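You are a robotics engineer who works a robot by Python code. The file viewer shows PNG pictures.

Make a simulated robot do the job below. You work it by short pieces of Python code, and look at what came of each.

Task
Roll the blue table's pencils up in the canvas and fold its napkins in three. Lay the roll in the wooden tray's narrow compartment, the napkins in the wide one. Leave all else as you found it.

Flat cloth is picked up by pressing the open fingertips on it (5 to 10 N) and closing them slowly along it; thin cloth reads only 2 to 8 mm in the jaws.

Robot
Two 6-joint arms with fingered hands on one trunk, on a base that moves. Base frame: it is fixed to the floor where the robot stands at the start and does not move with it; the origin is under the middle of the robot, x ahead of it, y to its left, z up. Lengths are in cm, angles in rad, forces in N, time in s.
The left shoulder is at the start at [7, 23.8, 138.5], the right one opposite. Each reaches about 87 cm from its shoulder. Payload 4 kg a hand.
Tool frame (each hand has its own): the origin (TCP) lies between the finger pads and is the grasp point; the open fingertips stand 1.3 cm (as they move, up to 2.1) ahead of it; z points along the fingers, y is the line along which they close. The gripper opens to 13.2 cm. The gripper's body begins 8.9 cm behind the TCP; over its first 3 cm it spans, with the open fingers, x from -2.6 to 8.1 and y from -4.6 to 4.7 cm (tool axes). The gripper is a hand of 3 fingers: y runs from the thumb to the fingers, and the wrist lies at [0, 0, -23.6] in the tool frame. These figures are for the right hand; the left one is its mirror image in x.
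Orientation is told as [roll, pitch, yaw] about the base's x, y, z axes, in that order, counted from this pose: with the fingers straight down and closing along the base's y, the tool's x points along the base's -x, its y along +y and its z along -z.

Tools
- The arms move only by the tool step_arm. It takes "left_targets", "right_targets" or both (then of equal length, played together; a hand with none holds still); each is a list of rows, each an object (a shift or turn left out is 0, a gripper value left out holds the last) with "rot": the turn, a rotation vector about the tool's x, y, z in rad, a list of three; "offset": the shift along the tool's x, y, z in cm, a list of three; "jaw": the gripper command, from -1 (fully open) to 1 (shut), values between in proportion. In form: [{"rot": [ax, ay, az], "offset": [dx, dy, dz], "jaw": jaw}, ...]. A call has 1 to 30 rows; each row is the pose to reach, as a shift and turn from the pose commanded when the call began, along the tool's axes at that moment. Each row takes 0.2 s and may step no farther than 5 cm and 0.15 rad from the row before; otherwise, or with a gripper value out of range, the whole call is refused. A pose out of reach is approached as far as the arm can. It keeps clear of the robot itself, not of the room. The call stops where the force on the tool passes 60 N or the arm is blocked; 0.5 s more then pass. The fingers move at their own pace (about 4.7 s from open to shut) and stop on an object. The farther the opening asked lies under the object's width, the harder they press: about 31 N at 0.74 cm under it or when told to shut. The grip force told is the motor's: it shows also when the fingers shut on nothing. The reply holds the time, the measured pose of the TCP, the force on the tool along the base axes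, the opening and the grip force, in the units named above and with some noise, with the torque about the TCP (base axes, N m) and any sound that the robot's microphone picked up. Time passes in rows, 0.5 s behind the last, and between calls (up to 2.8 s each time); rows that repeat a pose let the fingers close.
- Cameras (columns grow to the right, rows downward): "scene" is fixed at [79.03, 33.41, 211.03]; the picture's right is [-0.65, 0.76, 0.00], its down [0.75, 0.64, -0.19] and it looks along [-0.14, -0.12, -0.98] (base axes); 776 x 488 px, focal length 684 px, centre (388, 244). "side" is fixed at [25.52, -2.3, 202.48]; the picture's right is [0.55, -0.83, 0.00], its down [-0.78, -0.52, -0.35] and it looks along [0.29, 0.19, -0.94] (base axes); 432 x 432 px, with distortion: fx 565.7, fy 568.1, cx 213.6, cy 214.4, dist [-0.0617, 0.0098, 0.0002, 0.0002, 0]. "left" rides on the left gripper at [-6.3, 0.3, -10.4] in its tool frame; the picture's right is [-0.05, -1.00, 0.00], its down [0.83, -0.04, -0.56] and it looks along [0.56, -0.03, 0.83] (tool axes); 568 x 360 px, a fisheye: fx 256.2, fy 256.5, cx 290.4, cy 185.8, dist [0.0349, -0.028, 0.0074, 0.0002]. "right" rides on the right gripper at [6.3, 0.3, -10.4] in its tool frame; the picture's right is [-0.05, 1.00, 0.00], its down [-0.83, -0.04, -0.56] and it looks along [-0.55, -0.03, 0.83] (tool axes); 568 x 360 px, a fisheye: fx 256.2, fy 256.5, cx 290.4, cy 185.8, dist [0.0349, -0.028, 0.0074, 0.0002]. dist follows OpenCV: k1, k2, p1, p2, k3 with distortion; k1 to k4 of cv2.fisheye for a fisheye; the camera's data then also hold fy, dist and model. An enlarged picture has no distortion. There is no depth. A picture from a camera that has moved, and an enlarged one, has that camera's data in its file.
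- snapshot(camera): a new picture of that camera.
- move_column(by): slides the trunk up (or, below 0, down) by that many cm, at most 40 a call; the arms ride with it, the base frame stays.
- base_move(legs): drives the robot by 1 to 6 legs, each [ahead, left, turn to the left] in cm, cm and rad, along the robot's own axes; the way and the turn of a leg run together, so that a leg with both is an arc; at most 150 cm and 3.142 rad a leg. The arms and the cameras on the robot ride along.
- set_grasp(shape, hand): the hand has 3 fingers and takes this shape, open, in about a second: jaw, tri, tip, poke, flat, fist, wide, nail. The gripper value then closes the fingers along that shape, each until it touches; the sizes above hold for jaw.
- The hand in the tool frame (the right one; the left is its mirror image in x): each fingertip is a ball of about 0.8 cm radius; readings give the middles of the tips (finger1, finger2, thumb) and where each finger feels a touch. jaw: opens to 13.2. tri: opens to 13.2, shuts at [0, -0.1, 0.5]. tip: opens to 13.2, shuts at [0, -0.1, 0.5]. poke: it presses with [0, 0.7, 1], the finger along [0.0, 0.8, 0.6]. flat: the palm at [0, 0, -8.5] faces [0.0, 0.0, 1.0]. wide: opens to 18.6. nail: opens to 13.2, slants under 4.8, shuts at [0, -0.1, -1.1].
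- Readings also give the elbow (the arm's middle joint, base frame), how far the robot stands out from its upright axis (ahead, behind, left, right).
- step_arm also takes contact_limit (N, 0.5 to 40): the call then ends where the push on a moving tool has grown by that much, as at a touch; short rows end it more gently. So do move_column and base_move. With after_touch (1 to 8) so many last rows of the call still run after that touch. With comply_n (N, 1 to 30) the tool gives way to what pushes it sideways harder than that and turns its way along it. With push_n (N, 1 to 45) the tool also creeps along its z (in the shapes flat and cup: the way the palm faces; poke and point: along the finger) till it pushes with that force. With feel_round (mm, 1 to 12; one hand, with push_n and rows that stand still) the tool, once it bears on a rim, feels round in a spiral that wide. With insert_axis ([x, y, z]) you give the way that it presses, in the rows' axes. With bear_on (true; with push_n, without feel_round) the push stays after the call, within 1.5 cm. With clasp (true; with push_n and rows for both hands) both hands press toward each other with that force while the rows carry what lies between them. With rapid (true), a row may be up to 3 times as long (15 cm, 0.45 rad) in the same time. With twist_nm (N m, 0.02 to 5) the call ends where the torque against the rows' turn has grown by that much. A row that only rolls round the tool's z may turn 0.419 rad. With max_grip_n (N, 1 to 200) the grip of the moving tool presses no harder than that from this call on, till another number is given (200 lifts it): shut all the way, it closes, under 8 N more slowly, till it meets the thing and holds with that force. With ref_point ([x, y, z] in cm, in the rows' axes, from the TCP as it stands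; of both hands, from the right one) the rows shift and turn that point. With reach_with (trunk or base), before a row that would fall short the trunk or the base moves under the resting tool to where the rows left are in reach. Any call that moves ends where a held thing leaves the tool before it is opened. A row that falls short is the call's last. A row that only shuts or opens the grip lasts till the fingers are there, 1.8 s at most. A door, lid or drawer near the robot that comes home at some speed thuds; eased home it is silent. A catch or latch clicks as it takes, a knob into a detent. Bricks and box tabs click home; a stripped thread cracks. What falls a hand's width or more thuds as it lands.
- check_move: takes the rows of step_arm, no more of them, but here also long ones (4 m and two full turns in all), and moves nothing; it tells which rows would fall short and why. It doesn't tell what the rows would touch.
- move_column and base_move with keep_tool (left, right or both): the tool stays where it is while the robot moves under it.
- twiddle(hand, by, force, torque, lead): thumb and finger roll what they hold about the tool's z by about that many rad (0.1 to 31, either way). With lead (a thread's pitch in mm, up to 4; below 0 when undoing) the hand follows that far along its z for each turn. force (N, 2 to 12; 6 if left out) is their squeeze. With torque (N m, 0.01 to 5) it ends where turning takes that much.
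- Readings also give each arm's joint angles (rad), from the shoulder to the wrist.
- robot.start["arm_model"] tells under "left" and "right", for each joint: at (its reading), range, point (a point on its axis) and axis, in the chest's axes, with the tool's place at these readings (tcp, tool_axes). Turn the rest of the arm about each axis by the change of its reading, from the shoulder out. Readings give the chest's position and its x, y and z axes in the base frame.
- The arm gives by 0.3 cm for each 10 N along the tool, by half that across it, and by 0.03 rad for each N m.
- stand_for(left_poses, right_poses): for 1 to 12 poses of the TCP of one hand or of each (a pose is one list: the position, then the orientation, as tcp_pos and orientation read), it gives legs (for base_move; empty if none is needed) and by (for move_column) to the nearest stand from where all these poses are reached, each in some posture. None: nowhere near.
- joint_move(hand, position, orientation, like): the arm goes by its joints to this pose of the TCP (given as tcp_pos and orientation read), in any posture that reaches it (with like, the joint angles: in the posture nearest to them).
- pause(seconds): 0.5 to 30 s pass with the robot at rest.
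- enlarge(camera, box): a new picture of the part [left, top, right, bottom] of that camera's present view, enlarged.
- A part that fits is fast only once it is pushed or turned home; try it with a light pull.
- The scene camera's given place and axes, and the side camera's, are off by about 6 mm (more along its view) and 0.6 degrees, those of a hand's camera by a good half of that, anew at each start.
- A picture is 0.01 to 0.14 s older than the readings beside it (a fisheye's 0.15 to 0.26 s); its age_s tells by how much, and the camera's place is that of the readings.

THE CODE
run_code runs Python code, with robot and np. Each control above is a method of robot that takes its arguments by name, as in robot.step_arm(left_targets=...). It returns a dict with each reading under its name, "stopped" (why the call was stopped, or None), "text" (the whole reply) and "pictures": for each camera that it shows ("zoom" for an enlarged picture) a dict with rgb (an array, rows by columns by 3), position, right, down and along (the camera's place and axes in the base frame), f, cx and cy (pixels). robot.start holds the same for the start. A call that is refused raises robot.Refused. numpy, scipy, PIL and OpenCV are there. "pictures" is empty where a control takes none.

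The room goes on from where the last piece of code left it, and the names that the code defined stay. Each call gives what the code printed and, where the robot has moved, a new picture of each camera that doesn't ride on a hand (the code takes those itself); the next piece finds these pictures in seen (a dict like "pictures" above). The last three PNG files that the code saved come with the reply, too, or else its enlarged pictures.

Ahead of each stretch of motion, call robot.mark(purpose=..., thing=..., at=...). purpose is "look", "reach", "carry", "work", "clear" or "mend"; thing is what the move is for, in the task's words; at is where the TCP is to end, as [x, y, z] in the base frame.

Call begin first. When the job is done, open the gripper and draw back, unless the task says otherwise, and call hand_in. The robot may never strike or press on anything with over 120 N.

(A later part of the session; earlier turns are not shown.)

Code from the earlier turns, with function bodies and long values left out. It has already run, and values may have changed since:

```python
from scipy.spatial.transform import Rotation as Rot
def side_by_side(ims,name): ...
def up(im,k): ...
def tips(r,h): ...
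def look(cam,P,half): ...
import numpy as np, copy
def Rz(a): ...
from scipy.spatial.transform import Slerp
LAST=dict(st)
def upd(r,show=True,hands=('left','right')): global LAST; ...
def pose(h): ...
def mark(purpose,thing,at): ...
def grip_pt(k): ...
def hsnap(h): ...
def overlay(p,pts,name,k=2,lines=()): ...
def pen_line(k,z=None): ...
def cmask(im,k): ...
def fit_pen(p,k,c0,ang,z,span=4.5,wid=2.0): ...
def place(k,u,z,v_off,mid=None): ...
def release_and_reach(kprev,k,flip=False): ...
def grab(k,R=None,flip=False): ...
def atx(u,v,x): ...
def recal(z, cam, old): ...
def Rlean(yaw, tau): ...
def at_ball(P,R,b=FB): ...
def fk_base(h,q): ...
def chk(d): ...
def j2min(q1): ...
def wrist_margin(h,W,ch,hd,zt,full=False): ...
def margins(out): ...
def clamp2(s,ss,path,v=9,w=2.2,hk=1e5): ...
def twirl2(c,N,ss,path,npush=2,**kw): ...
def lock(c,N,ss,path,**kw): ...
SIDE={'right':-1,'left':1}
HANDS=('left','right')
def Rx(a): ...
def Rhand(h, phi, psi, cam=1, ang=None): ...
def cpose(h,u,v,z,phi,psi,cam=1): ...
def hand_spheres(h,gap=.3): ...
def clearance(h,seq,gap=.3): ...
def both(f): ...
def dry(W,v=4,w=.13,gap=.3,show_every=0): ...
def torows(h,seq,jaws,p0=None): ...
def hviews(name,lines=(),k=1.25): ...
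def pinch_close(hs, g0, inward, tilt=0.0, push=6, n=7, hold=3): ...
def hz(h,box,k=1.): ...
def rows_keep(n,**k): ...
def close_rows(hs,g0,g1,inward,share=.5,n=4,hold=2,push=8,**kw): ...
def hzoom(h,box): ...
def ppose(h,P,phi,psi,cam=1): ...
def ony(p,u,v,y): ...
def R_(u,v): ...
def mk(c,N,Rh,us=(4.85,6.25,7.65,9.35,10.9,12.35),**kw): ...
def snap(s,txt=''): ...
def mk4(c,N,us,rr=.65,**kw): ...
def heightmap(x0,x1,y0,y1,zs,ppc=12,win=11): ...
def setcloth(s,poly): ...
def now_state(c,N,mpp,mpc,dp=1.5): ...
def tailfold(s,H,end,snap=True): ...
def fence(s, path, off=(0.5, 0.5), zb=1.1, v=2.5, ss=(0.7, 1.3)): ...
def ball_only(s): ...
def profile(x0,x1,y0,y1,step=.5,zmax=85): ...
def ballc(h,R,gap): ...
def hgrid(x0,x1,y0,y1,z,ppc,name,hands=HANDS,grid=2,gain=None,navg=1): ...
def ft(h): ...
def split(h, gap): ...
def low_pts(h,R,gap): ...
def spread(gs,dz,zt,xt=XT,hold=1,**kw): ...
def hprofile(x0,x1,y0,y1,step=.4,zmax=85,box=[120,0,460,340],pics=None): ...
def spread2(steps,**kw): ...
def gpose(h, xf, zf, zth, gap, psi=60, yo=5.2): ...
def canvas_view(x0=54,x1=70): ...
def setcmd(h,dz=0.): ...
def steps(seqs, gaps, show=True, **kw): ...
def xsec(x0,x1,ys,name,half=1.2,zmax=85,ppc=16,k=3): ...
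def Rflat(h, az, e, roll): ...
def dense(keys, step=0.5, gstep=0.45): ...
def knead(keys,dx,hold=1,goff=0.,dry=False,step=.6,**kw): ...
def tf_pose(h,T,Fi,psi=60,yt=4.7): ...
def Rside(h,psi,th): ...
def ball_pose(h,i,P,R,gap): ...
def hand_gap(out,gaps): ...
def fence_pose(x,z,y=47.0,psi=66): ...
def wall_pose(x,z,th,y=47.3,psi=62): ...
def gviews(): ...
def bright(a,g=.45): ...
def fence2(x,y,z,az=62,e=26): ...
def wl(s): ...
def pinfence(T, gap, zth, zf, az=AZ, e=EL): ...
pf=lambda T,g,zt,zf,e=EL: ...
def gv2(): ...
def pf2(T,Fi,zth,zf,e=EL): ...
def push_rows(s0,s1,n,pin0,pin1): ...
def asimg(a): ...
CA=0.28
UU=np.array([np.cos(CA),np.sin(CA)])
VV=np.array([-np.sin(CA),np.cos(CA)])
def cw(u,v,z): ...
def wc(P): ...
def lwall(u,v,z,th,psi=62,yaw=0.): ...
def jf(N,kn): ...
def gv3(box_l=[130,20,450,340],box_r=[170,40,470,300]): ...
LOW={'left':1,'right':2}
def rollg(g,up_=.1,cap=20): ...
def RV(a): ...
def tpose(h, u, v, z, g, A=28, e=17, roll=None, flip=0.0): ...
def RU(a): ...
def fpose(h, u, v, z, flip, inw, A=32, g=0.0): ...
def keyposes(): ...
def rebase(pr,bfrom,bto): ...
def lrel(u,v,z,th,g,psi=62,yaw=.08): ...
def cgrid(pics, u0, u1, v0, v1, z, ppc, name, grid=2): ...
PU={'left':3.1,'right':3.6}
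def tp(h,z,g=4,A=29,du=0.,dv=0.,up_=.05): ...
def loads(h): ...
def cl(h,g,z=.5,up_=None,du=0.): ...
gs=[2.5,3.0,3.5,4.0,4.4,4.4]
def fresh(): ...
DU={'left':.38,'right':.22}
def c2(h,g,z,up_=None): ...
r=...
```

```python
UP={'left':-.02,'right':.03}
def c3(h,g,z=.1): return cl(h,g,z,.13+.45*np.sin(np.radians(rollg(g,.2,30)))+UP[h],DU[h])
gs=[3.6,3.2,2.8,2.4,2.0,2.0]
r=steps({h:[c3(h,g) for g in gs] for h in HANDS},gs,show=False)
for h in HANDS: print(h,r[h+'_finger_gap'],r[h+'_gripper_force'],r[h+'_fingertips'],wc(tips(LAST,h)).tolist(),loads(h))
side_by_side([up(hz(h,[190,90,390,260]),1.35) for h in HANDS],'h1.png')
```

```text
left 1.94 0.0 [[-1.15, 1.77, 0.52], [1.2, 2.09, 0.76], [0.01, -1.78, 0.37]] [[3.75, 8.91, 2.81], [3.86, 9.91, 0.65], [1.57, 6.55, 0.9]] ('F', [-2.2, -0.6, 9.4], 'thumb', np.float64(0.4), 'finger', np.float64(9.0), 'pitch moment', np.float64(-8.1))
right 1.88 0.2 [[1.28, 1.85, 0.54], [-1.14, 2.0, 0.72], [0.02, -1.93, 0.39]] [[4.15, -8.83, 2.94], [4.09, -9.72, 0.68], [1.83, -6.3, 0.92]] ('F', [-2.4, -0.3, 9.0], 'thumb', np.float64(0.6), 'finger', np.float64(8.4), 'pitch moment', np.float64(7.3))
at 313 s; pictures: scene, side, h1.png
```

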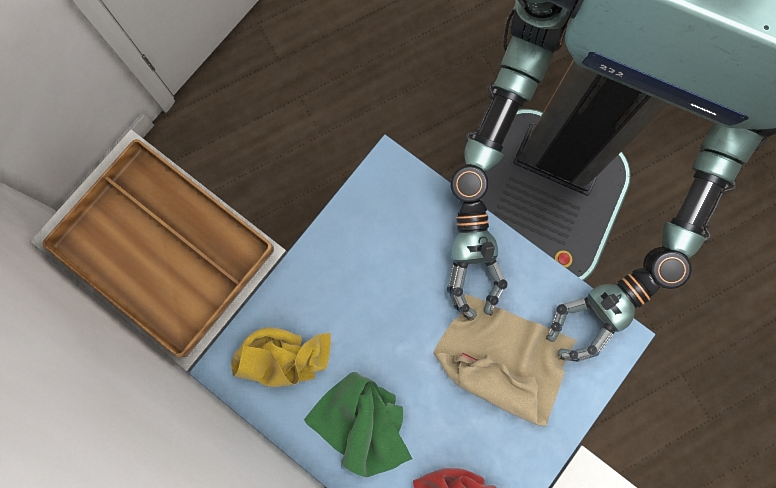

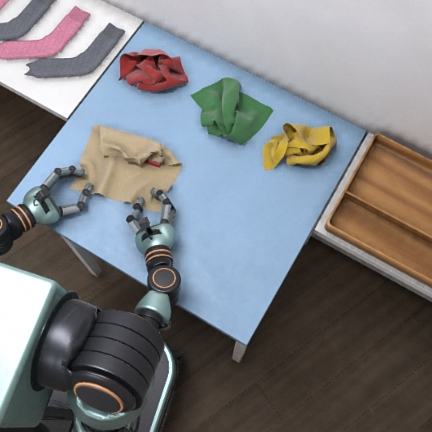

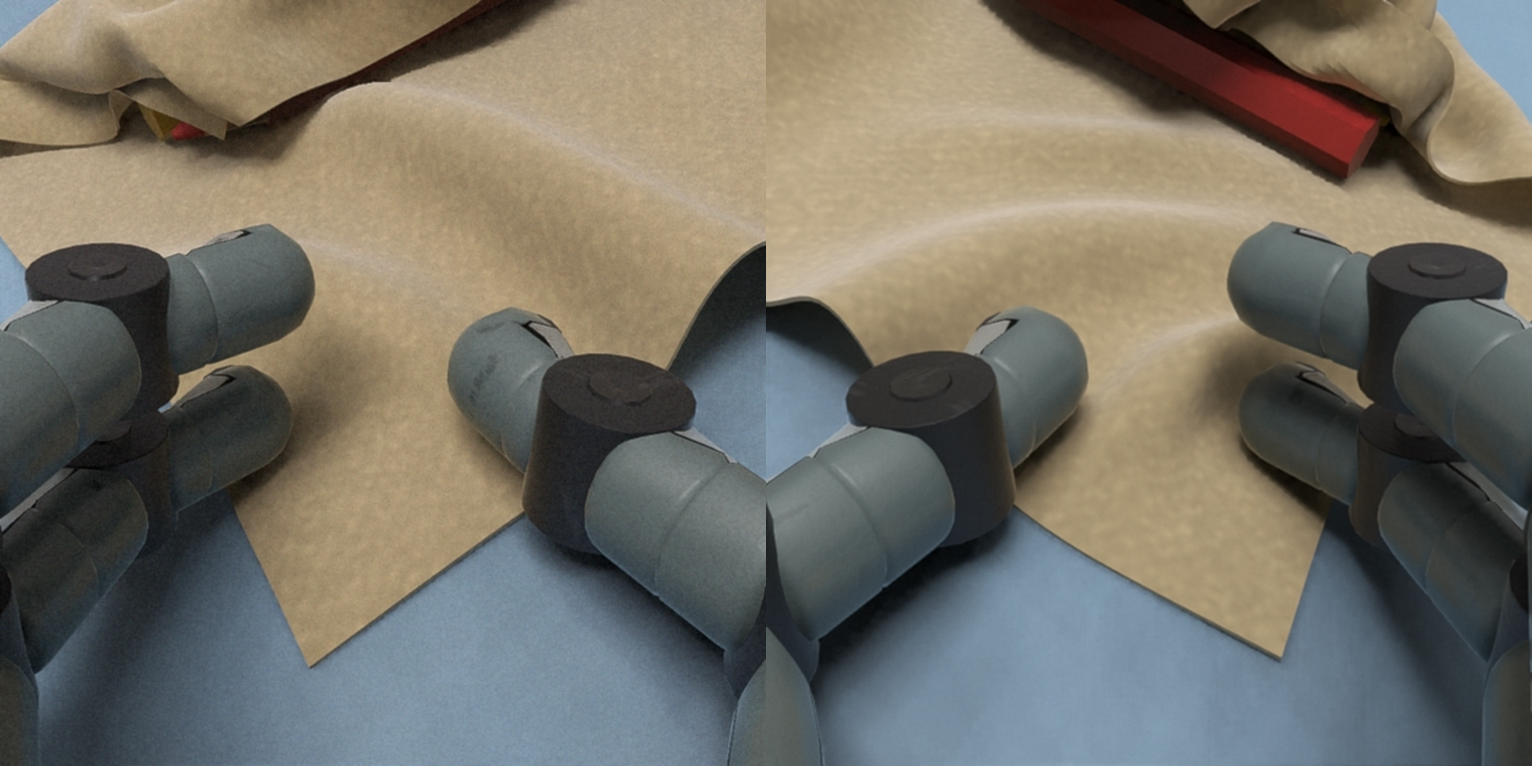

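```python
cgrid([look(c,cw(4,0,0),14) for c in('scene','side')],-3,12,-13,13,.6,30,'t.png',grid=1)
ZL=hzoom('left',[320,100,500,240]); ZR=hzoom('right',[80,100,260,240])
side_by_side([up(ZL['rgb'],1.35),up(ZR['rgb'],1.35)],'h1.png'); print(ZL['rgb'].shape)
```

```text
(568, 568, 3)
at 313 s; pictures: t.png, h1.png
```

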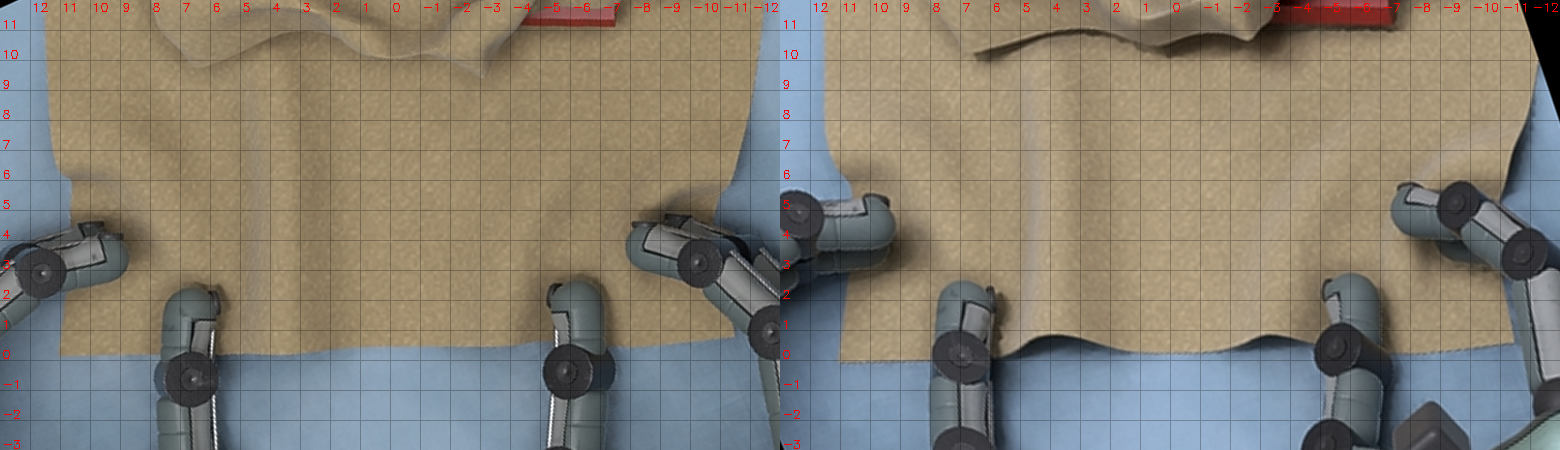

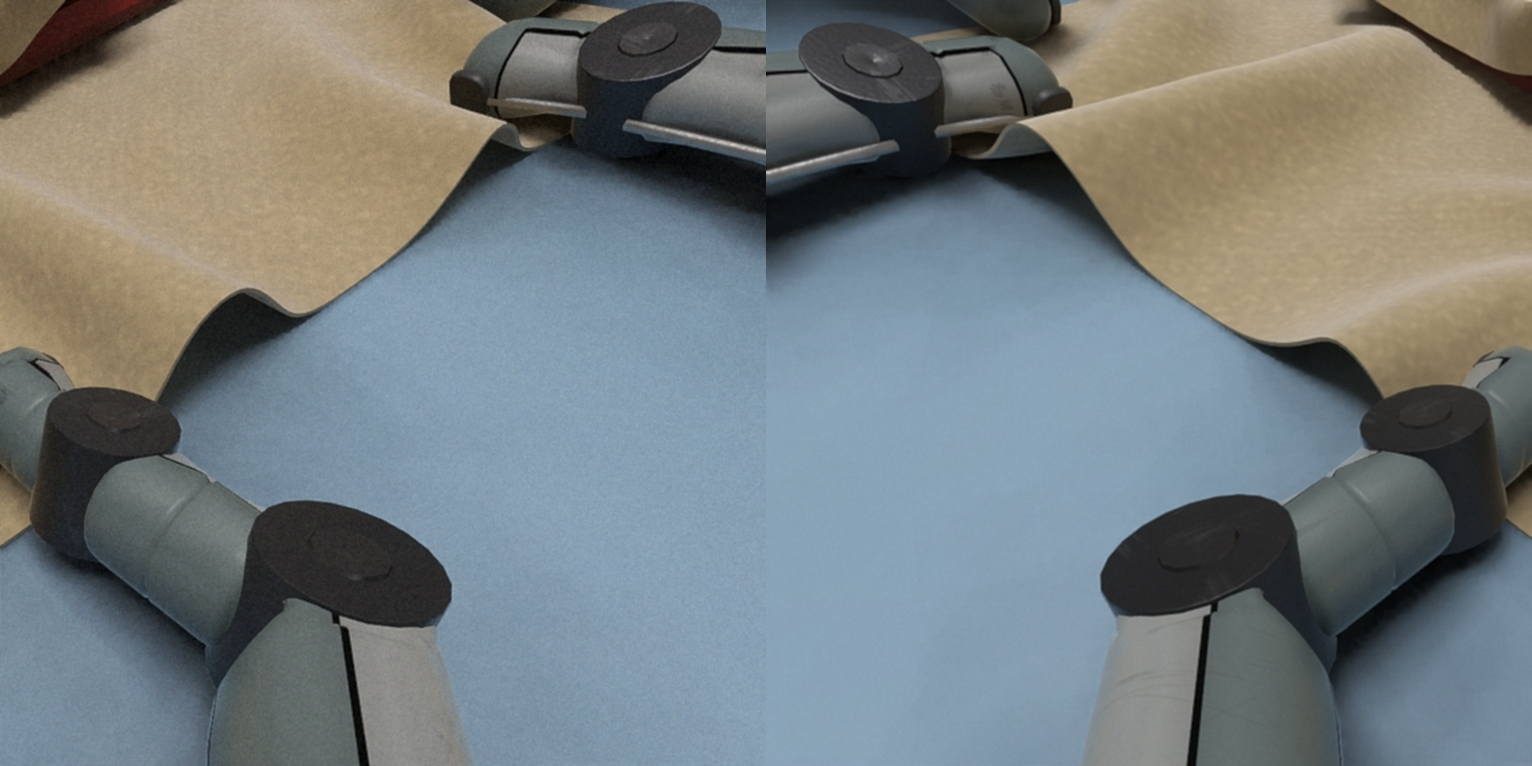

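```python
from scipy.optimize import least_squares
def two_ball(h,Pt,Pf,e=17.3):
    # pose and gap that put the thumb's ball at Pt and the lower finger's ball at Pf (base frame); hand low, camera up
    Pt=np.array(Pt,float);Pf=np.array(Pf,float); d=Pf-Pt; az0=np.degrees(np.arctan2(d[0],SIDE[h]*d[1]))
    def f(x):
        R=Rflat(h,x[0],e,x[1]); B=ballc(h,R,x[2]); return B[LOW[h]]-B[0]-d
    x=least_squares(f,[az0,12,np.linalg.norm(d)-1.8]).x; R=Rflat(h,x[0],e,x[1])
    return ball_pose(h,LOW[h],Pf,R,x[2]),float(x[2]),x
def tb(h,ut,vt,uf,vf,zf=.47,dz=.42):
    du={'left':0,'right':.2}[h]; s=SIDE[h]; return two_ball(h,cw(ut+du,s*vt,zf+dz),cw(uf+du,s*vf,zf))
K=[(1.35,6.55,3.8,9.75),(.9,6.45,3.8,9.6),(.5,6.25,3.8,9.45),(.1,6.0,3.8,9.3),(-.25,5.65,3.8,9.1),(-.55,5.25,3.8,8.95),(-.75,4.8,3.8,8.8),(-.8,4.3,3.8,8.65),(-.8,3.9,3.8,8.55),(-.8,3.9,3.8,8.55)]
S={h:[tb(h,*k) for k in K] for h in HANDS}
out={h:[s[0] for s in S[h]] for h in HANDS}; G={h:[s[1] for s in S[h]] for h in HANDS}
for h in HANDS: print(np.array([s[2] for s in S[h]]).round(1).tolist())
print(margins(out),hand_gap(out,{'left':4.9,'right':4.9}))
r=steps(out,G,show=False)
for h in HANDS: print(h,r.get('stopped'),r[h+'_finger_gap'],r[h+'_fingertips'],wc(tips(LAST,h)).tolist(),loads(h))
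cgrid([look(c,cw(4,0,0),14) for c in('scene','side')],-3,12,-13,13,.6,30,'t.png',grid=1)
side_by_side([up(hz('left',[190,80,450,280]),1.35),up(hz('right',[130,80,390,280]),1.35)],'h1.png')
```

```text
[[22.1, 11.4, 2.2], [27.2, 10.7, 2.5], [30.4, 9.9, 2.8], [32.8, 9.2, 3.2], [34.0, 8.5, 3.5], [34.0, 7.9, 3.9], [33.1, 7.5, 4.3], [31.0, 7.2, 4.6], [29.1, 6.9, 4.8], [29.1, 6.9, 4.8]]
[[54.1, 11.4, 2.2], [59.3, 10.7, 2.5], [62.5, 9.9, 2.8], [64.9, 9.2, 3.2], [66.1, 8.5, 3.5], [66.1, 7.9, 3.9], [65.2, 7.5, 4.3], [63.1, 7.2, 4.6], [61.1, 6.9, 4.8], [61.1, 6.9, 4.8]]
{'left': (0.11, 0, 0.02, [-0.34, -0.04, 0.0, 1.62, 1.4, -0.75, -0.23]), 'right': (0.11, 0, 0.02, [-0.33, -0.04, 0.0, 1.61, 1.39, -0.76, -0.23])} [9.4 9.4 9.3 9.  8.6 8.  7.3 6.5 5.9 5.9]
left None 4.88 [[-1.23, 3.26, 0.51], [1.21, 3.35, 0.59], [0.02, -3.24, 0.4]] [[4.24, 7.95, 3.0], [4.07, 8.69, 0.67], [-0.71, 4.01, 1.04]] ('F', [0.3, 0.8, 4.1], 'thumb', np.float64(0.5), 'finger', np.float64(3.6), 'pitch moment', np.float64(1.2))
right None 4.75 [[1.16, 3.11, 0.62], [-1.27, 3.29, 0.47], [0.02, -3.34, 0.38]] [[4.37, -7.71, 2.86], [4.11, -8.66, 0.62], [-0.62, -3.86, 1.08]] ('F', [1.1, -0.2, 2.7], 'thumb', np.float64(-0.4), 'finger', np.float64(3.1), 'pitch moment', np.float64(3.1))
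at 316 s; pictures: scene, side, t.png, h1.png
```

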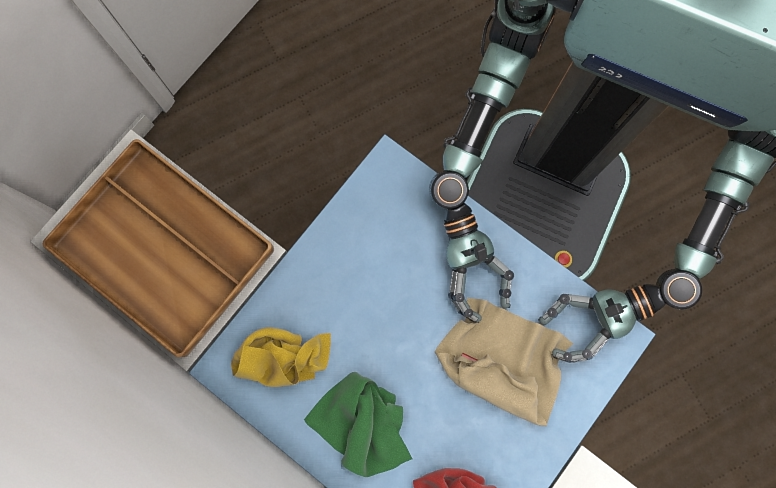

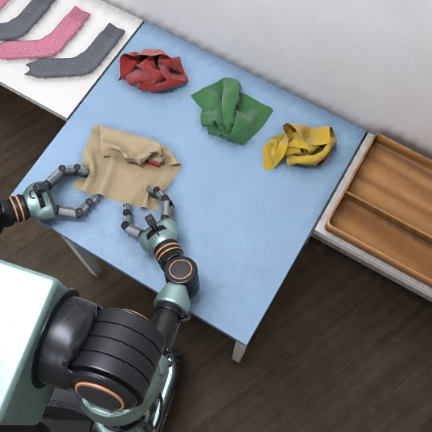

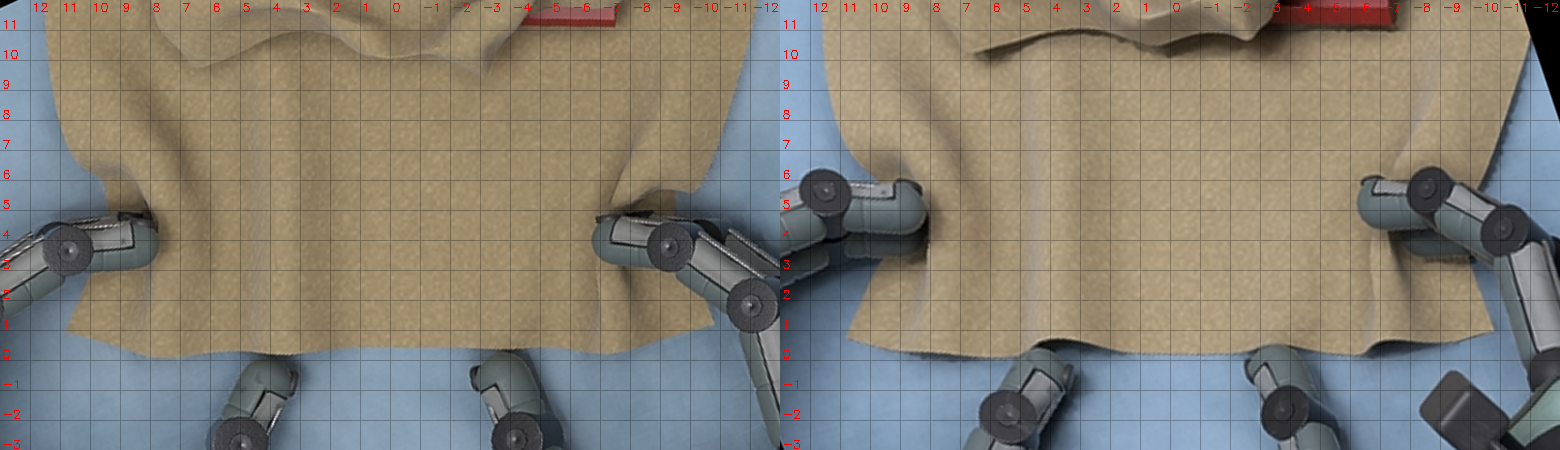

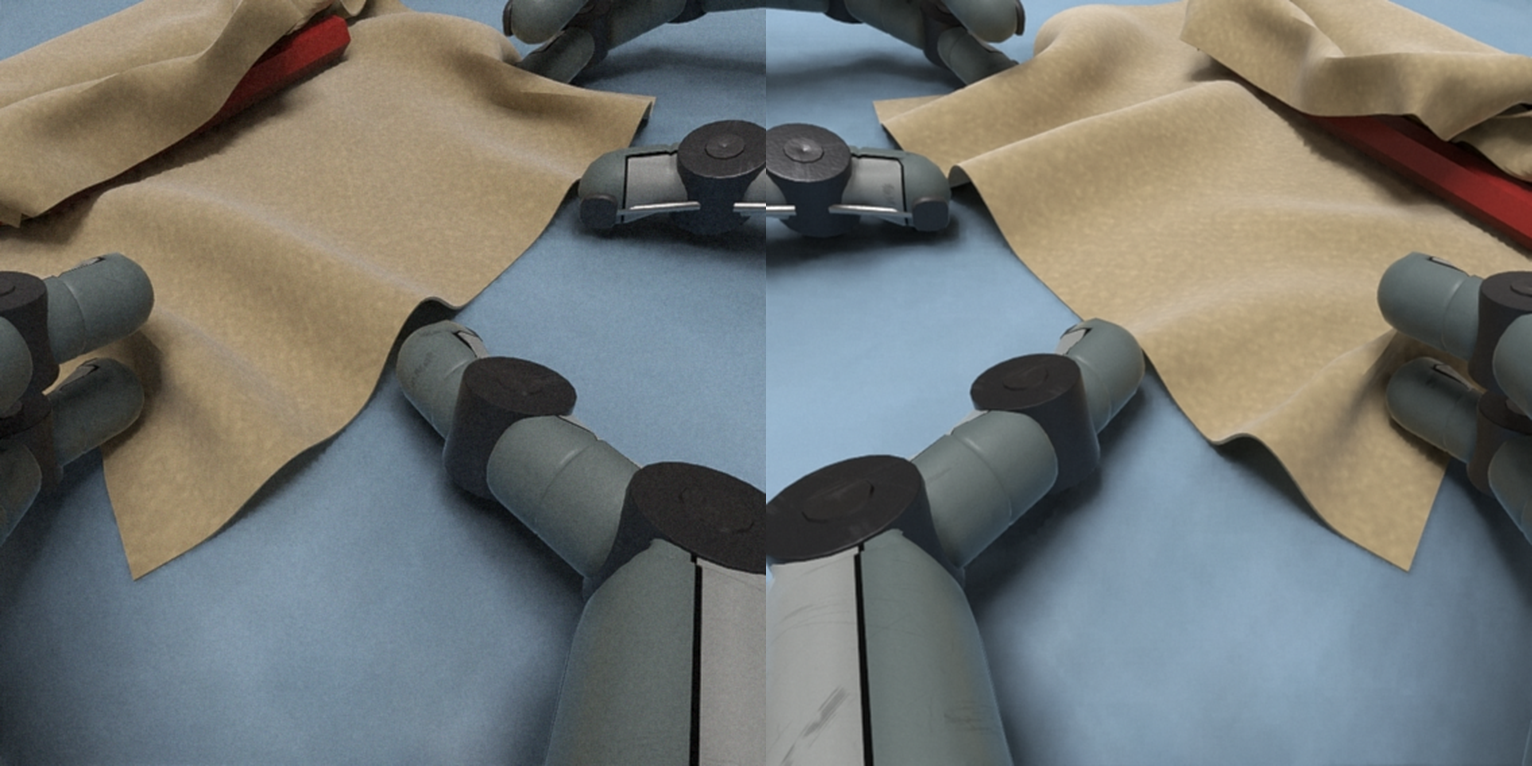

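```python
mark('work','canvas',cw(3.5,8,1.4))
K=[(-.35,3.95),(.1,4.1),(.5,4.4),(.85,4.75),(1.2,5.15),(1.5,5.55),(1.8,5.95),(1.8,5.95)]
S={h:[tb(h,*k,3.9,8.6,zf=.42,dz=.22) for k in K] for h in HANDS}
out={h:[s[0] for s in S[h]] for h in HANDS}; G={h:[s[1] for s in S[h]] for h in HANDS}
print(np.array([s[2] for s in S['left']]).round(1).tolist(),margins(out))
r=steps(out,G,show=False)
def rep():
    for h in HANDS: print(h,LAST.get('stopped'),'gap',LAST[h+'_finger_gap'],'grip',LAST[h+'_gripper_force'],LAST[h+'_fingertips'],wc(tips(LAST,h)).tolist(),loads(h))
rep()
cgrid([look(c,cw(4,0,0),14) for c in('scene','side')],-3,12,-13,13,.6,30,'t.png',grid=1)
side_by_side([up(hz('left',[190,80,410,260]),1.35),up(hz('right',[170,80,390,260]),1.35)],'h1.png')
```

```text
[[26.2, 9.1, 4.5], [24.0, 9.8, 4.1], [22.8, 10.6, 3.6], [22.2, 11.7, 3.1], [21.8, 13.2, 2.6], [21.9, 15.0, 2.0], [22.1, 17.3, 1.5], [22.1, 17.3, 1.5]] {'left': (0.07, 3, 0.01, [-0.36, -0.08, 0.0, 1.63, 1.4, -0.63, -0.41]), 'right': (0.07, 3, 0.01, [-0.35, -0.07, 0.0, 1.62, 1.39, -0.64, -0.41])}
left None gap 1.46 grip 0.1 [[-1.17, 1.54, 0.45], [1.18, 1.86, 0.64], [0.01, -1.65, 0.46]] [[3.9, 7.63, 2.84], [4.17, 8.7, 0.73], [1.76, 5.88, 0.86]] ('F', [-0.9, -0.4, 3.5], 'thumb', np.float64(0.6), 'finger', np.float64(2.9), 'pitch moment', np.float64(-6.6))
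right None gap 1.5 grip 0.1 [[1.12, 1.68, 0.5], [-1.14, 1.87, 0.7], [0.08, -1.58, 0.44]] [[4.22, -7.7, 2.79], [4.41, -8.63, 0.72], [1.98, -5.88, 0.95]] ('F', [-1.1, 0.4, 6.2], 'thumb', np.float64(3.9), 'finger', np.float64(2.3), 'pitch moment', np.float64(-1.5))
at 318 s; pictures: scene, side, t.png, h1.png
```

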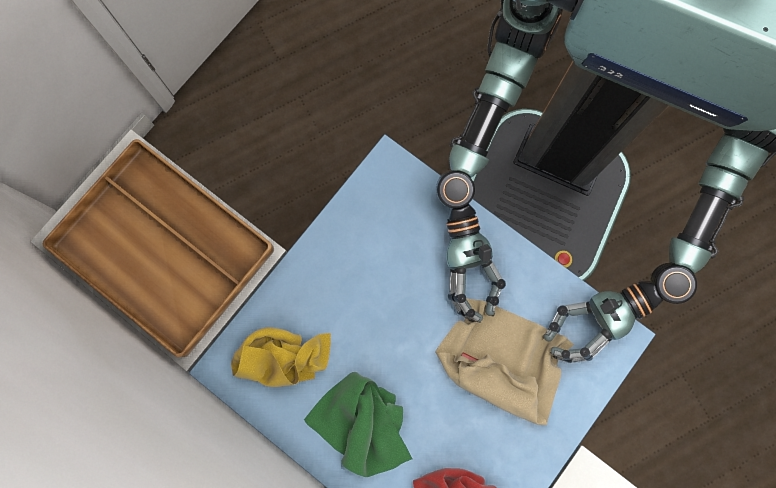

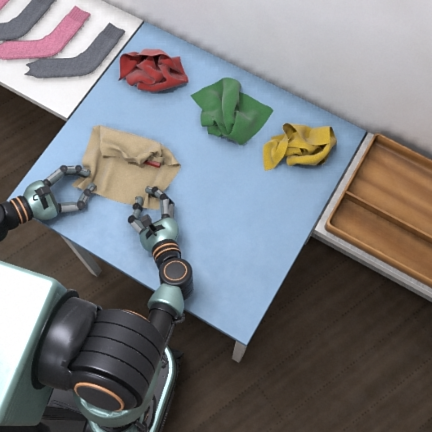

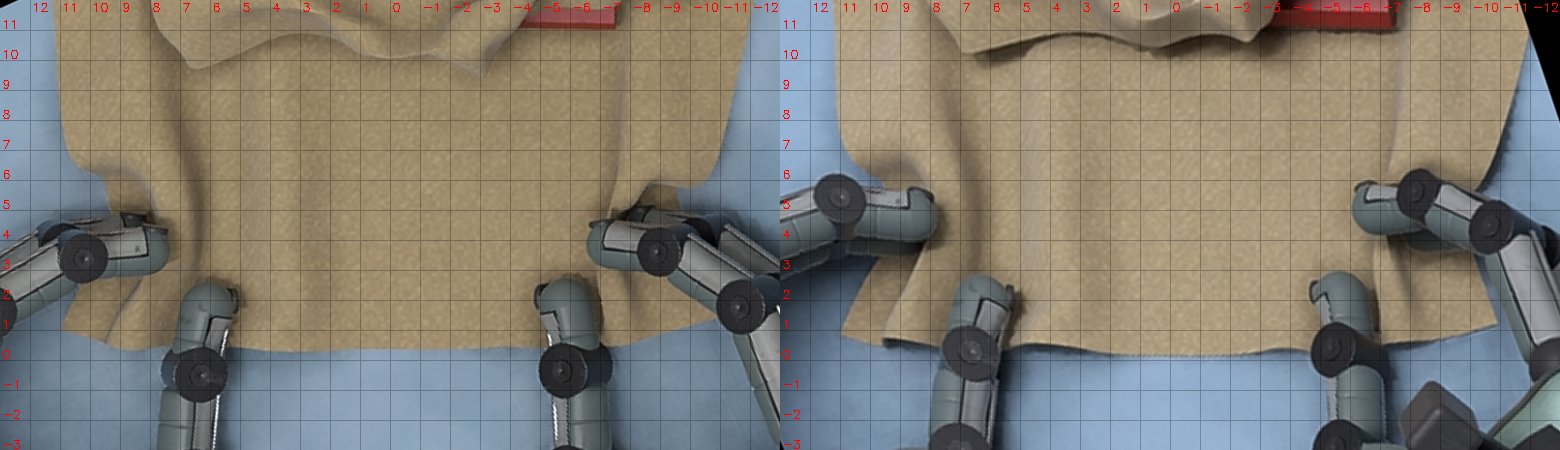

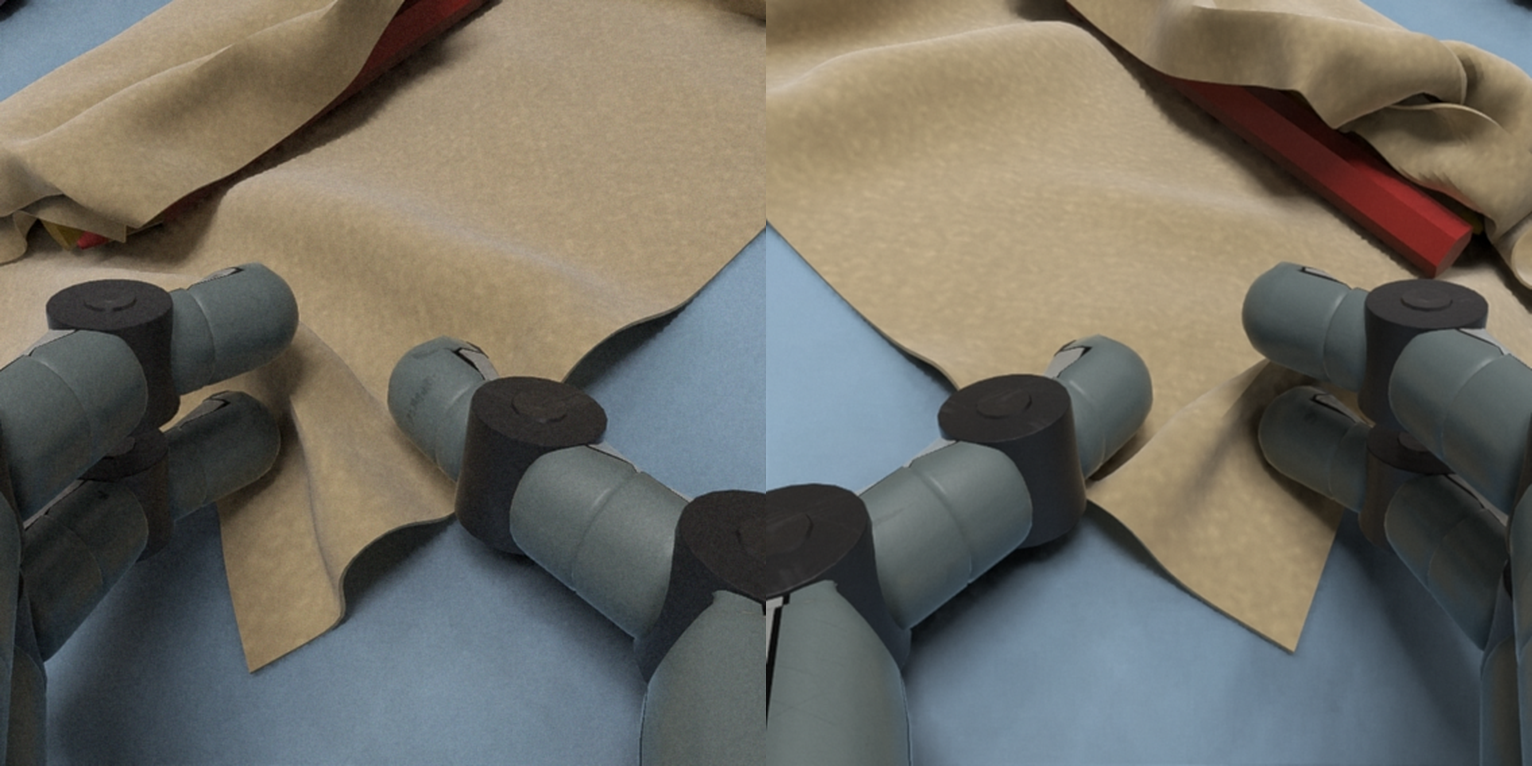

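```python
def c4(h,g,A,uf,vt,z=.42,cap=22):
    R=Rz(CA)@Rflat(h,A,17.3,rollg(g,.2,cap)); B=ballc(h,R,g); dv=SIDE[h]*((B[LOW[h]]-B[0])[:2]@VV)
    return ball_pose(h,LOW[h],cw(uf+{'left':0,'right':.2}[h],SIDE[h]*(vt+dv),z),R,g)
K=[(1.5,38,3.9,5.65),(1.5,38,3.9,5.45),(1.15,38,3.85,5.45),(.8,38,3.8,5.5),(.4,38,3.75,5.55),(0,38,3.7,5.6),(0,38,3.7,5.6),(0,38,3.7,5.6),(0,38,3.7,5.6)]
out={h:[c4(h,*k) for k in K] for h in HANDS}; print(margins(out))
r=steps(out,[None,None,1.15,.8,.4,0,0,0,0],show=False); rep()
side_by_side([up(hz('left',[220,100,380,240]),1.35),up(hz('right',[200,100,360,240]),1.35)],'h1.png')
```

```text
{'left': (0.06, 5, 0.01, [-0.36, -0.1, 0.0, 1.62, 1.37, -0.63, -0.49]), 'right': (0.06, 5, 0.01, [-0.34, -0.1, 0.0, 1.61, 1.36, -0.64, -0.48])}
left None gap 0.38 grip 30.9 [[-1.22, 0.23, 0.21], [1.25, 0.95, 0.42], [0.08, 0.0, -0.26]] [[3.1, 5.88, 2.67], [3.77, 7.39, 0.68], [2.62, 6.61, 1.58]] ('F', [-0.8, 0.7, 4.0], 'thumb', np.float64(0.4), 'finger', np.float64(3.6), 'pitch moment', np.float64(-3.5))
right None gap 0.1 grip 30.9 [[1.21, 0.18, 0.23], [-1.23, 0.19, 0.21], [-0.01, 0.29, -0.27]] [[3.33, -5.96, 2.82], [3.37, -7.12, 0.67], [3.05, -6.9, 1.93]] ('F', [1.2, -2.3, 8.1], 'thumb', np.float64(-13.6), 'finger', np.float64(21.7), 'pitch moment', np.float64(5.7))
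at 321 s; pictures: scene, side, h1.png
```

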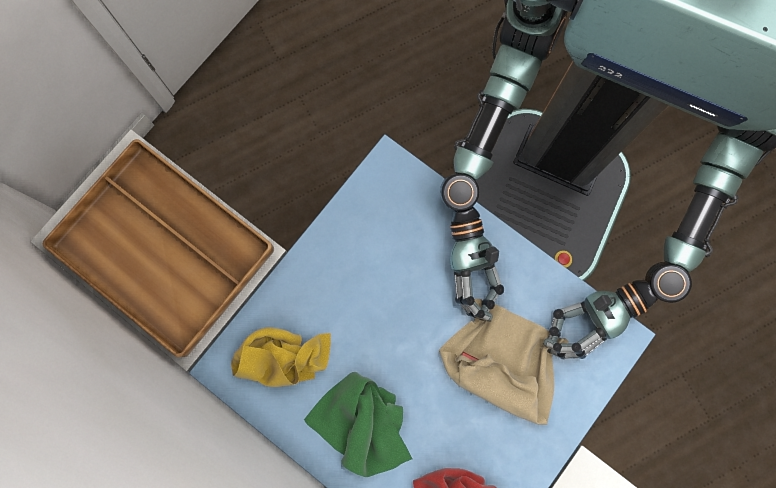

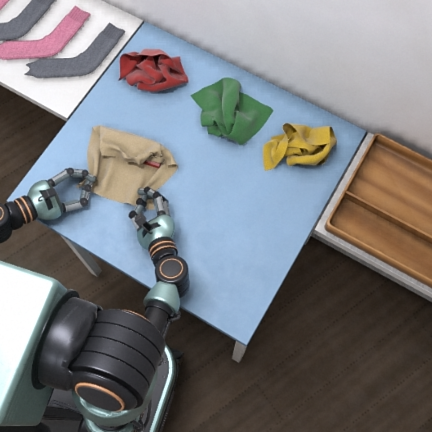

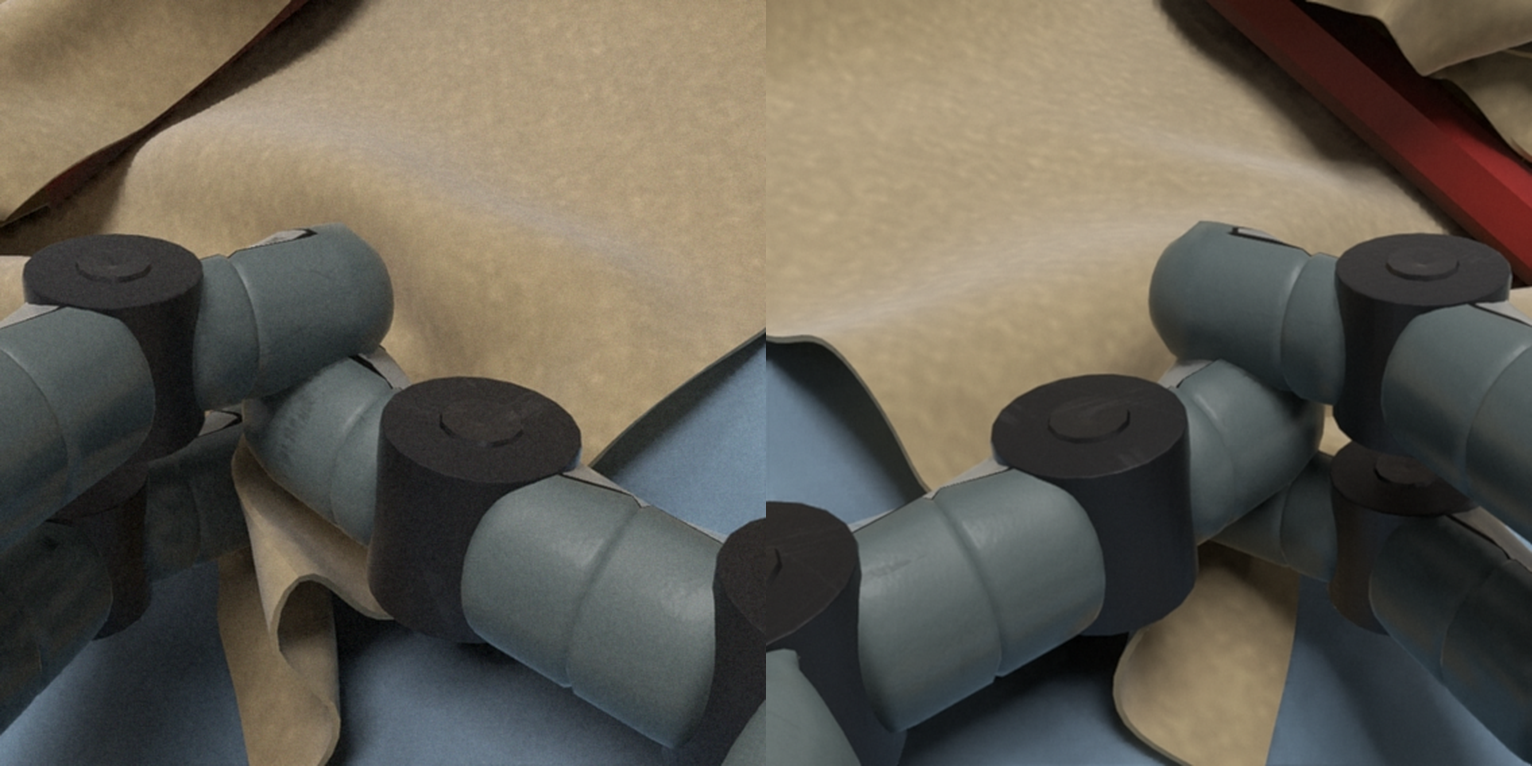

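```python
def nip(h):
    P=tips(LAST,h); return (P[2]+P[int(np.argmin(P[:2,2]))])/2
S={}
for h in HANDS:
    p,R=pose(h); S[h]=[(p+np.r_[UU*du,dz],R) for du,dz in((0,.15),(.03,.5),(.1,.95),(.2,1.4),(.3,1.7))]
r=steps(S,[None]*5,show=False); rep()
cgrid([look(c,cw(8,0,0),19) for c in('scene','side')],-3,19,-15,15,1,26,'t.png')
side_by_side([up(hz('left',[200,80,460,300]),1.35),up(hz('right',[120,80,380,300]),1.35)],'h1.png')
```

```text
left stopped in row 5 (right hand): the held thing left the tool; the commanded pose is now the measured one gap 0.3 grip 31.0 [[-1.23, 0.16, 0.24], [1.27, 0.83, 0.35], [0.08, 0.0, -0.26]] [[3.43, 5.88, 4.35], [3.98, 7.43, 2.35], [2.96, 6.68, 3.29]] ('F', [0.0, -0.1, -0.3], 'thumb', np.float64(0.5), 'finger', np.float64(-0.8), 'pitch moment', np.float64(-3.3))
right stopped in row 5 (right hand): the held thing left the tool; the commanded pose is now the measured one gap 0.0 grip 29.6 [[1.19, 0.2, 0.32], [-1.16, 0.13, 0.33], [0.03, 0.31, -0.14]] [[3.75, -5.9, 4.5], [3.76, -6.95, 2.39], [3.5, -6.79, 3.65]] ('F', [-0.2, 0.2, -0.1], 'thumb', np.float64(-7.5), 'finger', np.float64(7.4), 'pitch moment', np.float64(0.3))
at 324 s; pictures: scene, side, t.png, h1.png
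```

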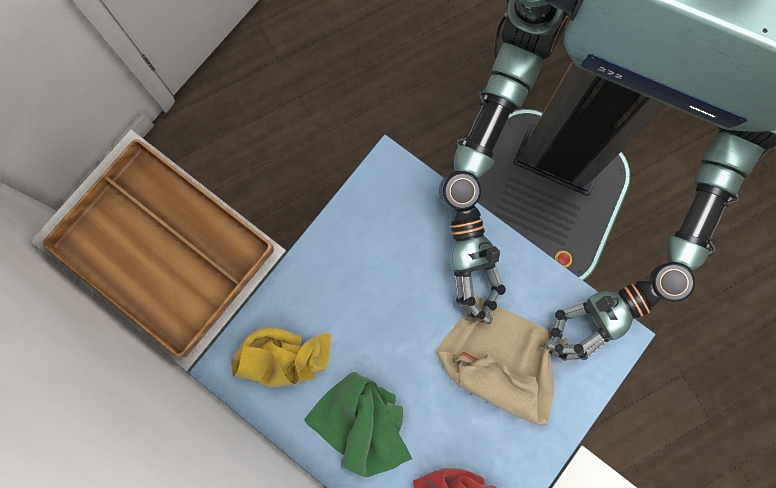

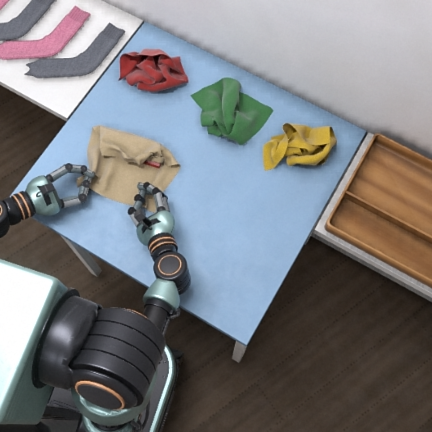

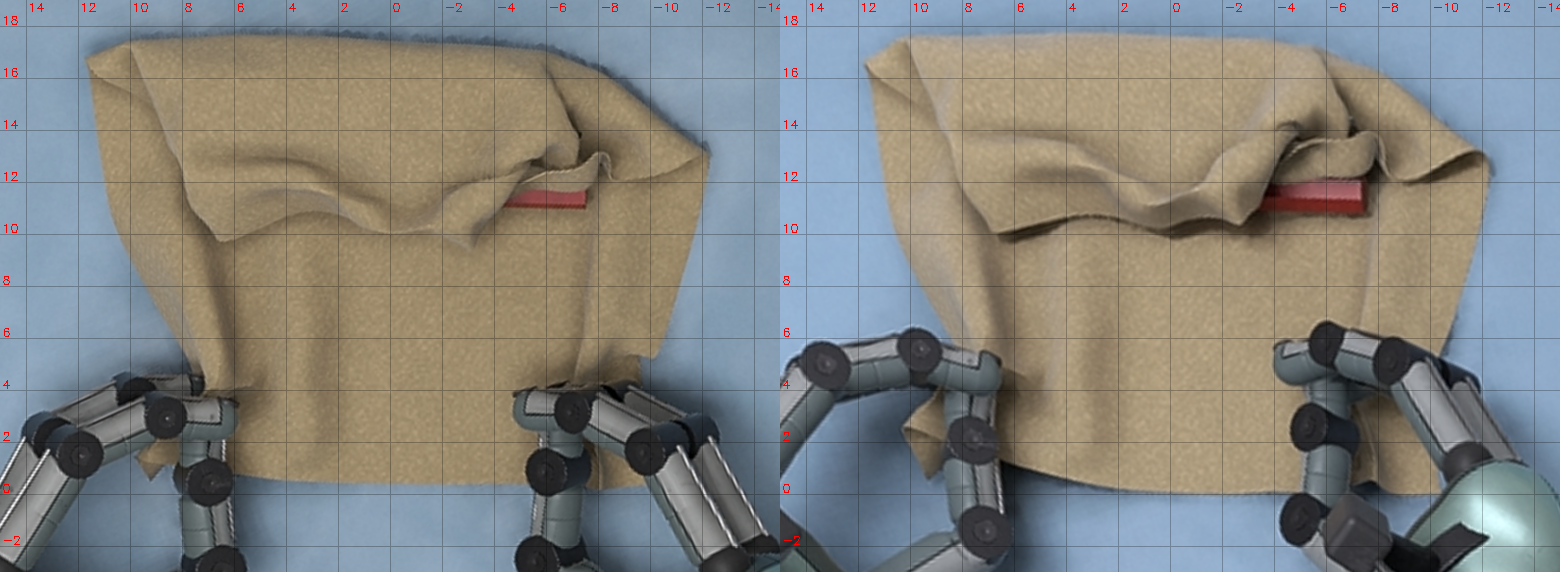

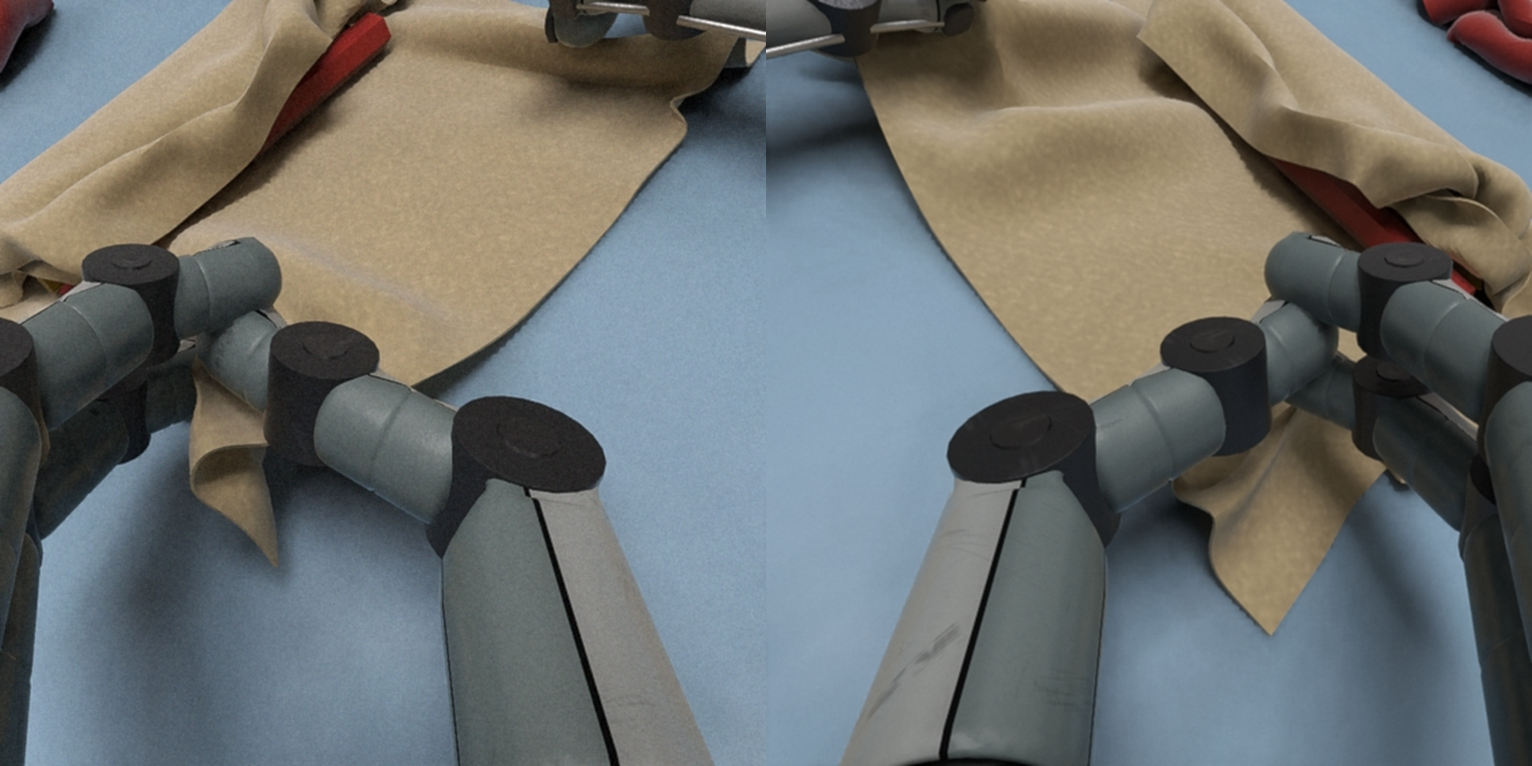

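```python
mark('mend','canvas',cw(3,-7.5,1.4))
def tr(ut,vt,zt,uf,vf,zf,e=17.3): return two_ball('right',cw(ut,vt,zt),cw(uf,vf,zf),e)
def interp_pose(a,b,s): return (a[0]*(1-s)+b[0]*s, Slerp([0,1],Rot.from_matrix([a[1],b[1]]))(s).as_matrix())
setcmd('right'); setcmd('left')
P1,g1,x=tr(.1,-5.1,2.6,3.2,-9.6,2.2); print(g1,x)
seq=[interp_pose(pose('right'),P1,s) for s in np.linspace(0,1,9)[1:]]
r=steps({'right':seq},[.6,1.15,1.7,2.25,2.8,3.3,g1,g1],show=False); rep()
cgrid([look(c,cw(4,-6,0),10) for c in('scene','side')],-2,12,-13,0,.6,55,'t.png',grid=1)
side_by_side([up(hz('left',[370,60,490,160]),1.35),up(hz('right',[200,100,400,280]),1.35)],'h1.png')
```

```text
3.6954279529324365 [51.033  8.528  3.695]
left None gap 0.3 grip 30.5 [[-1.23, 0.16, 0.24], [1.27, 0.83, 0.35], [0.08, 0.0, -0.26]] [[3.4, 5.87, 4.35], [3.96, 7.41, 2.34], [2.94, 6.67, 3.28]] ('F', [-0.1, -0.1, -0.1], 'thumb', np.float64(-0.1), 'finger', np.float64(-0.0), 'pitch moment', np.float64(-1.4))
right None gap 3.63 grip 0.1 [[1.2, 2.79, 0.62], [-1.2, 2.71, 0.62], [0.02, -2.79, 0.39]] [[3.69, -8.92, 4.48], [3.27, -9.55, 2.2], [-0.02, -5.0, 2.63]] ('F', [-0.1, -0.1, -0.3], 'thumb', np.float64(-0.3), 'finger', np.float64(-0.0), 'pitch moment', np.float64(5.9))
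at 328 s; pictures: scene, side, t.png, h1.png
```

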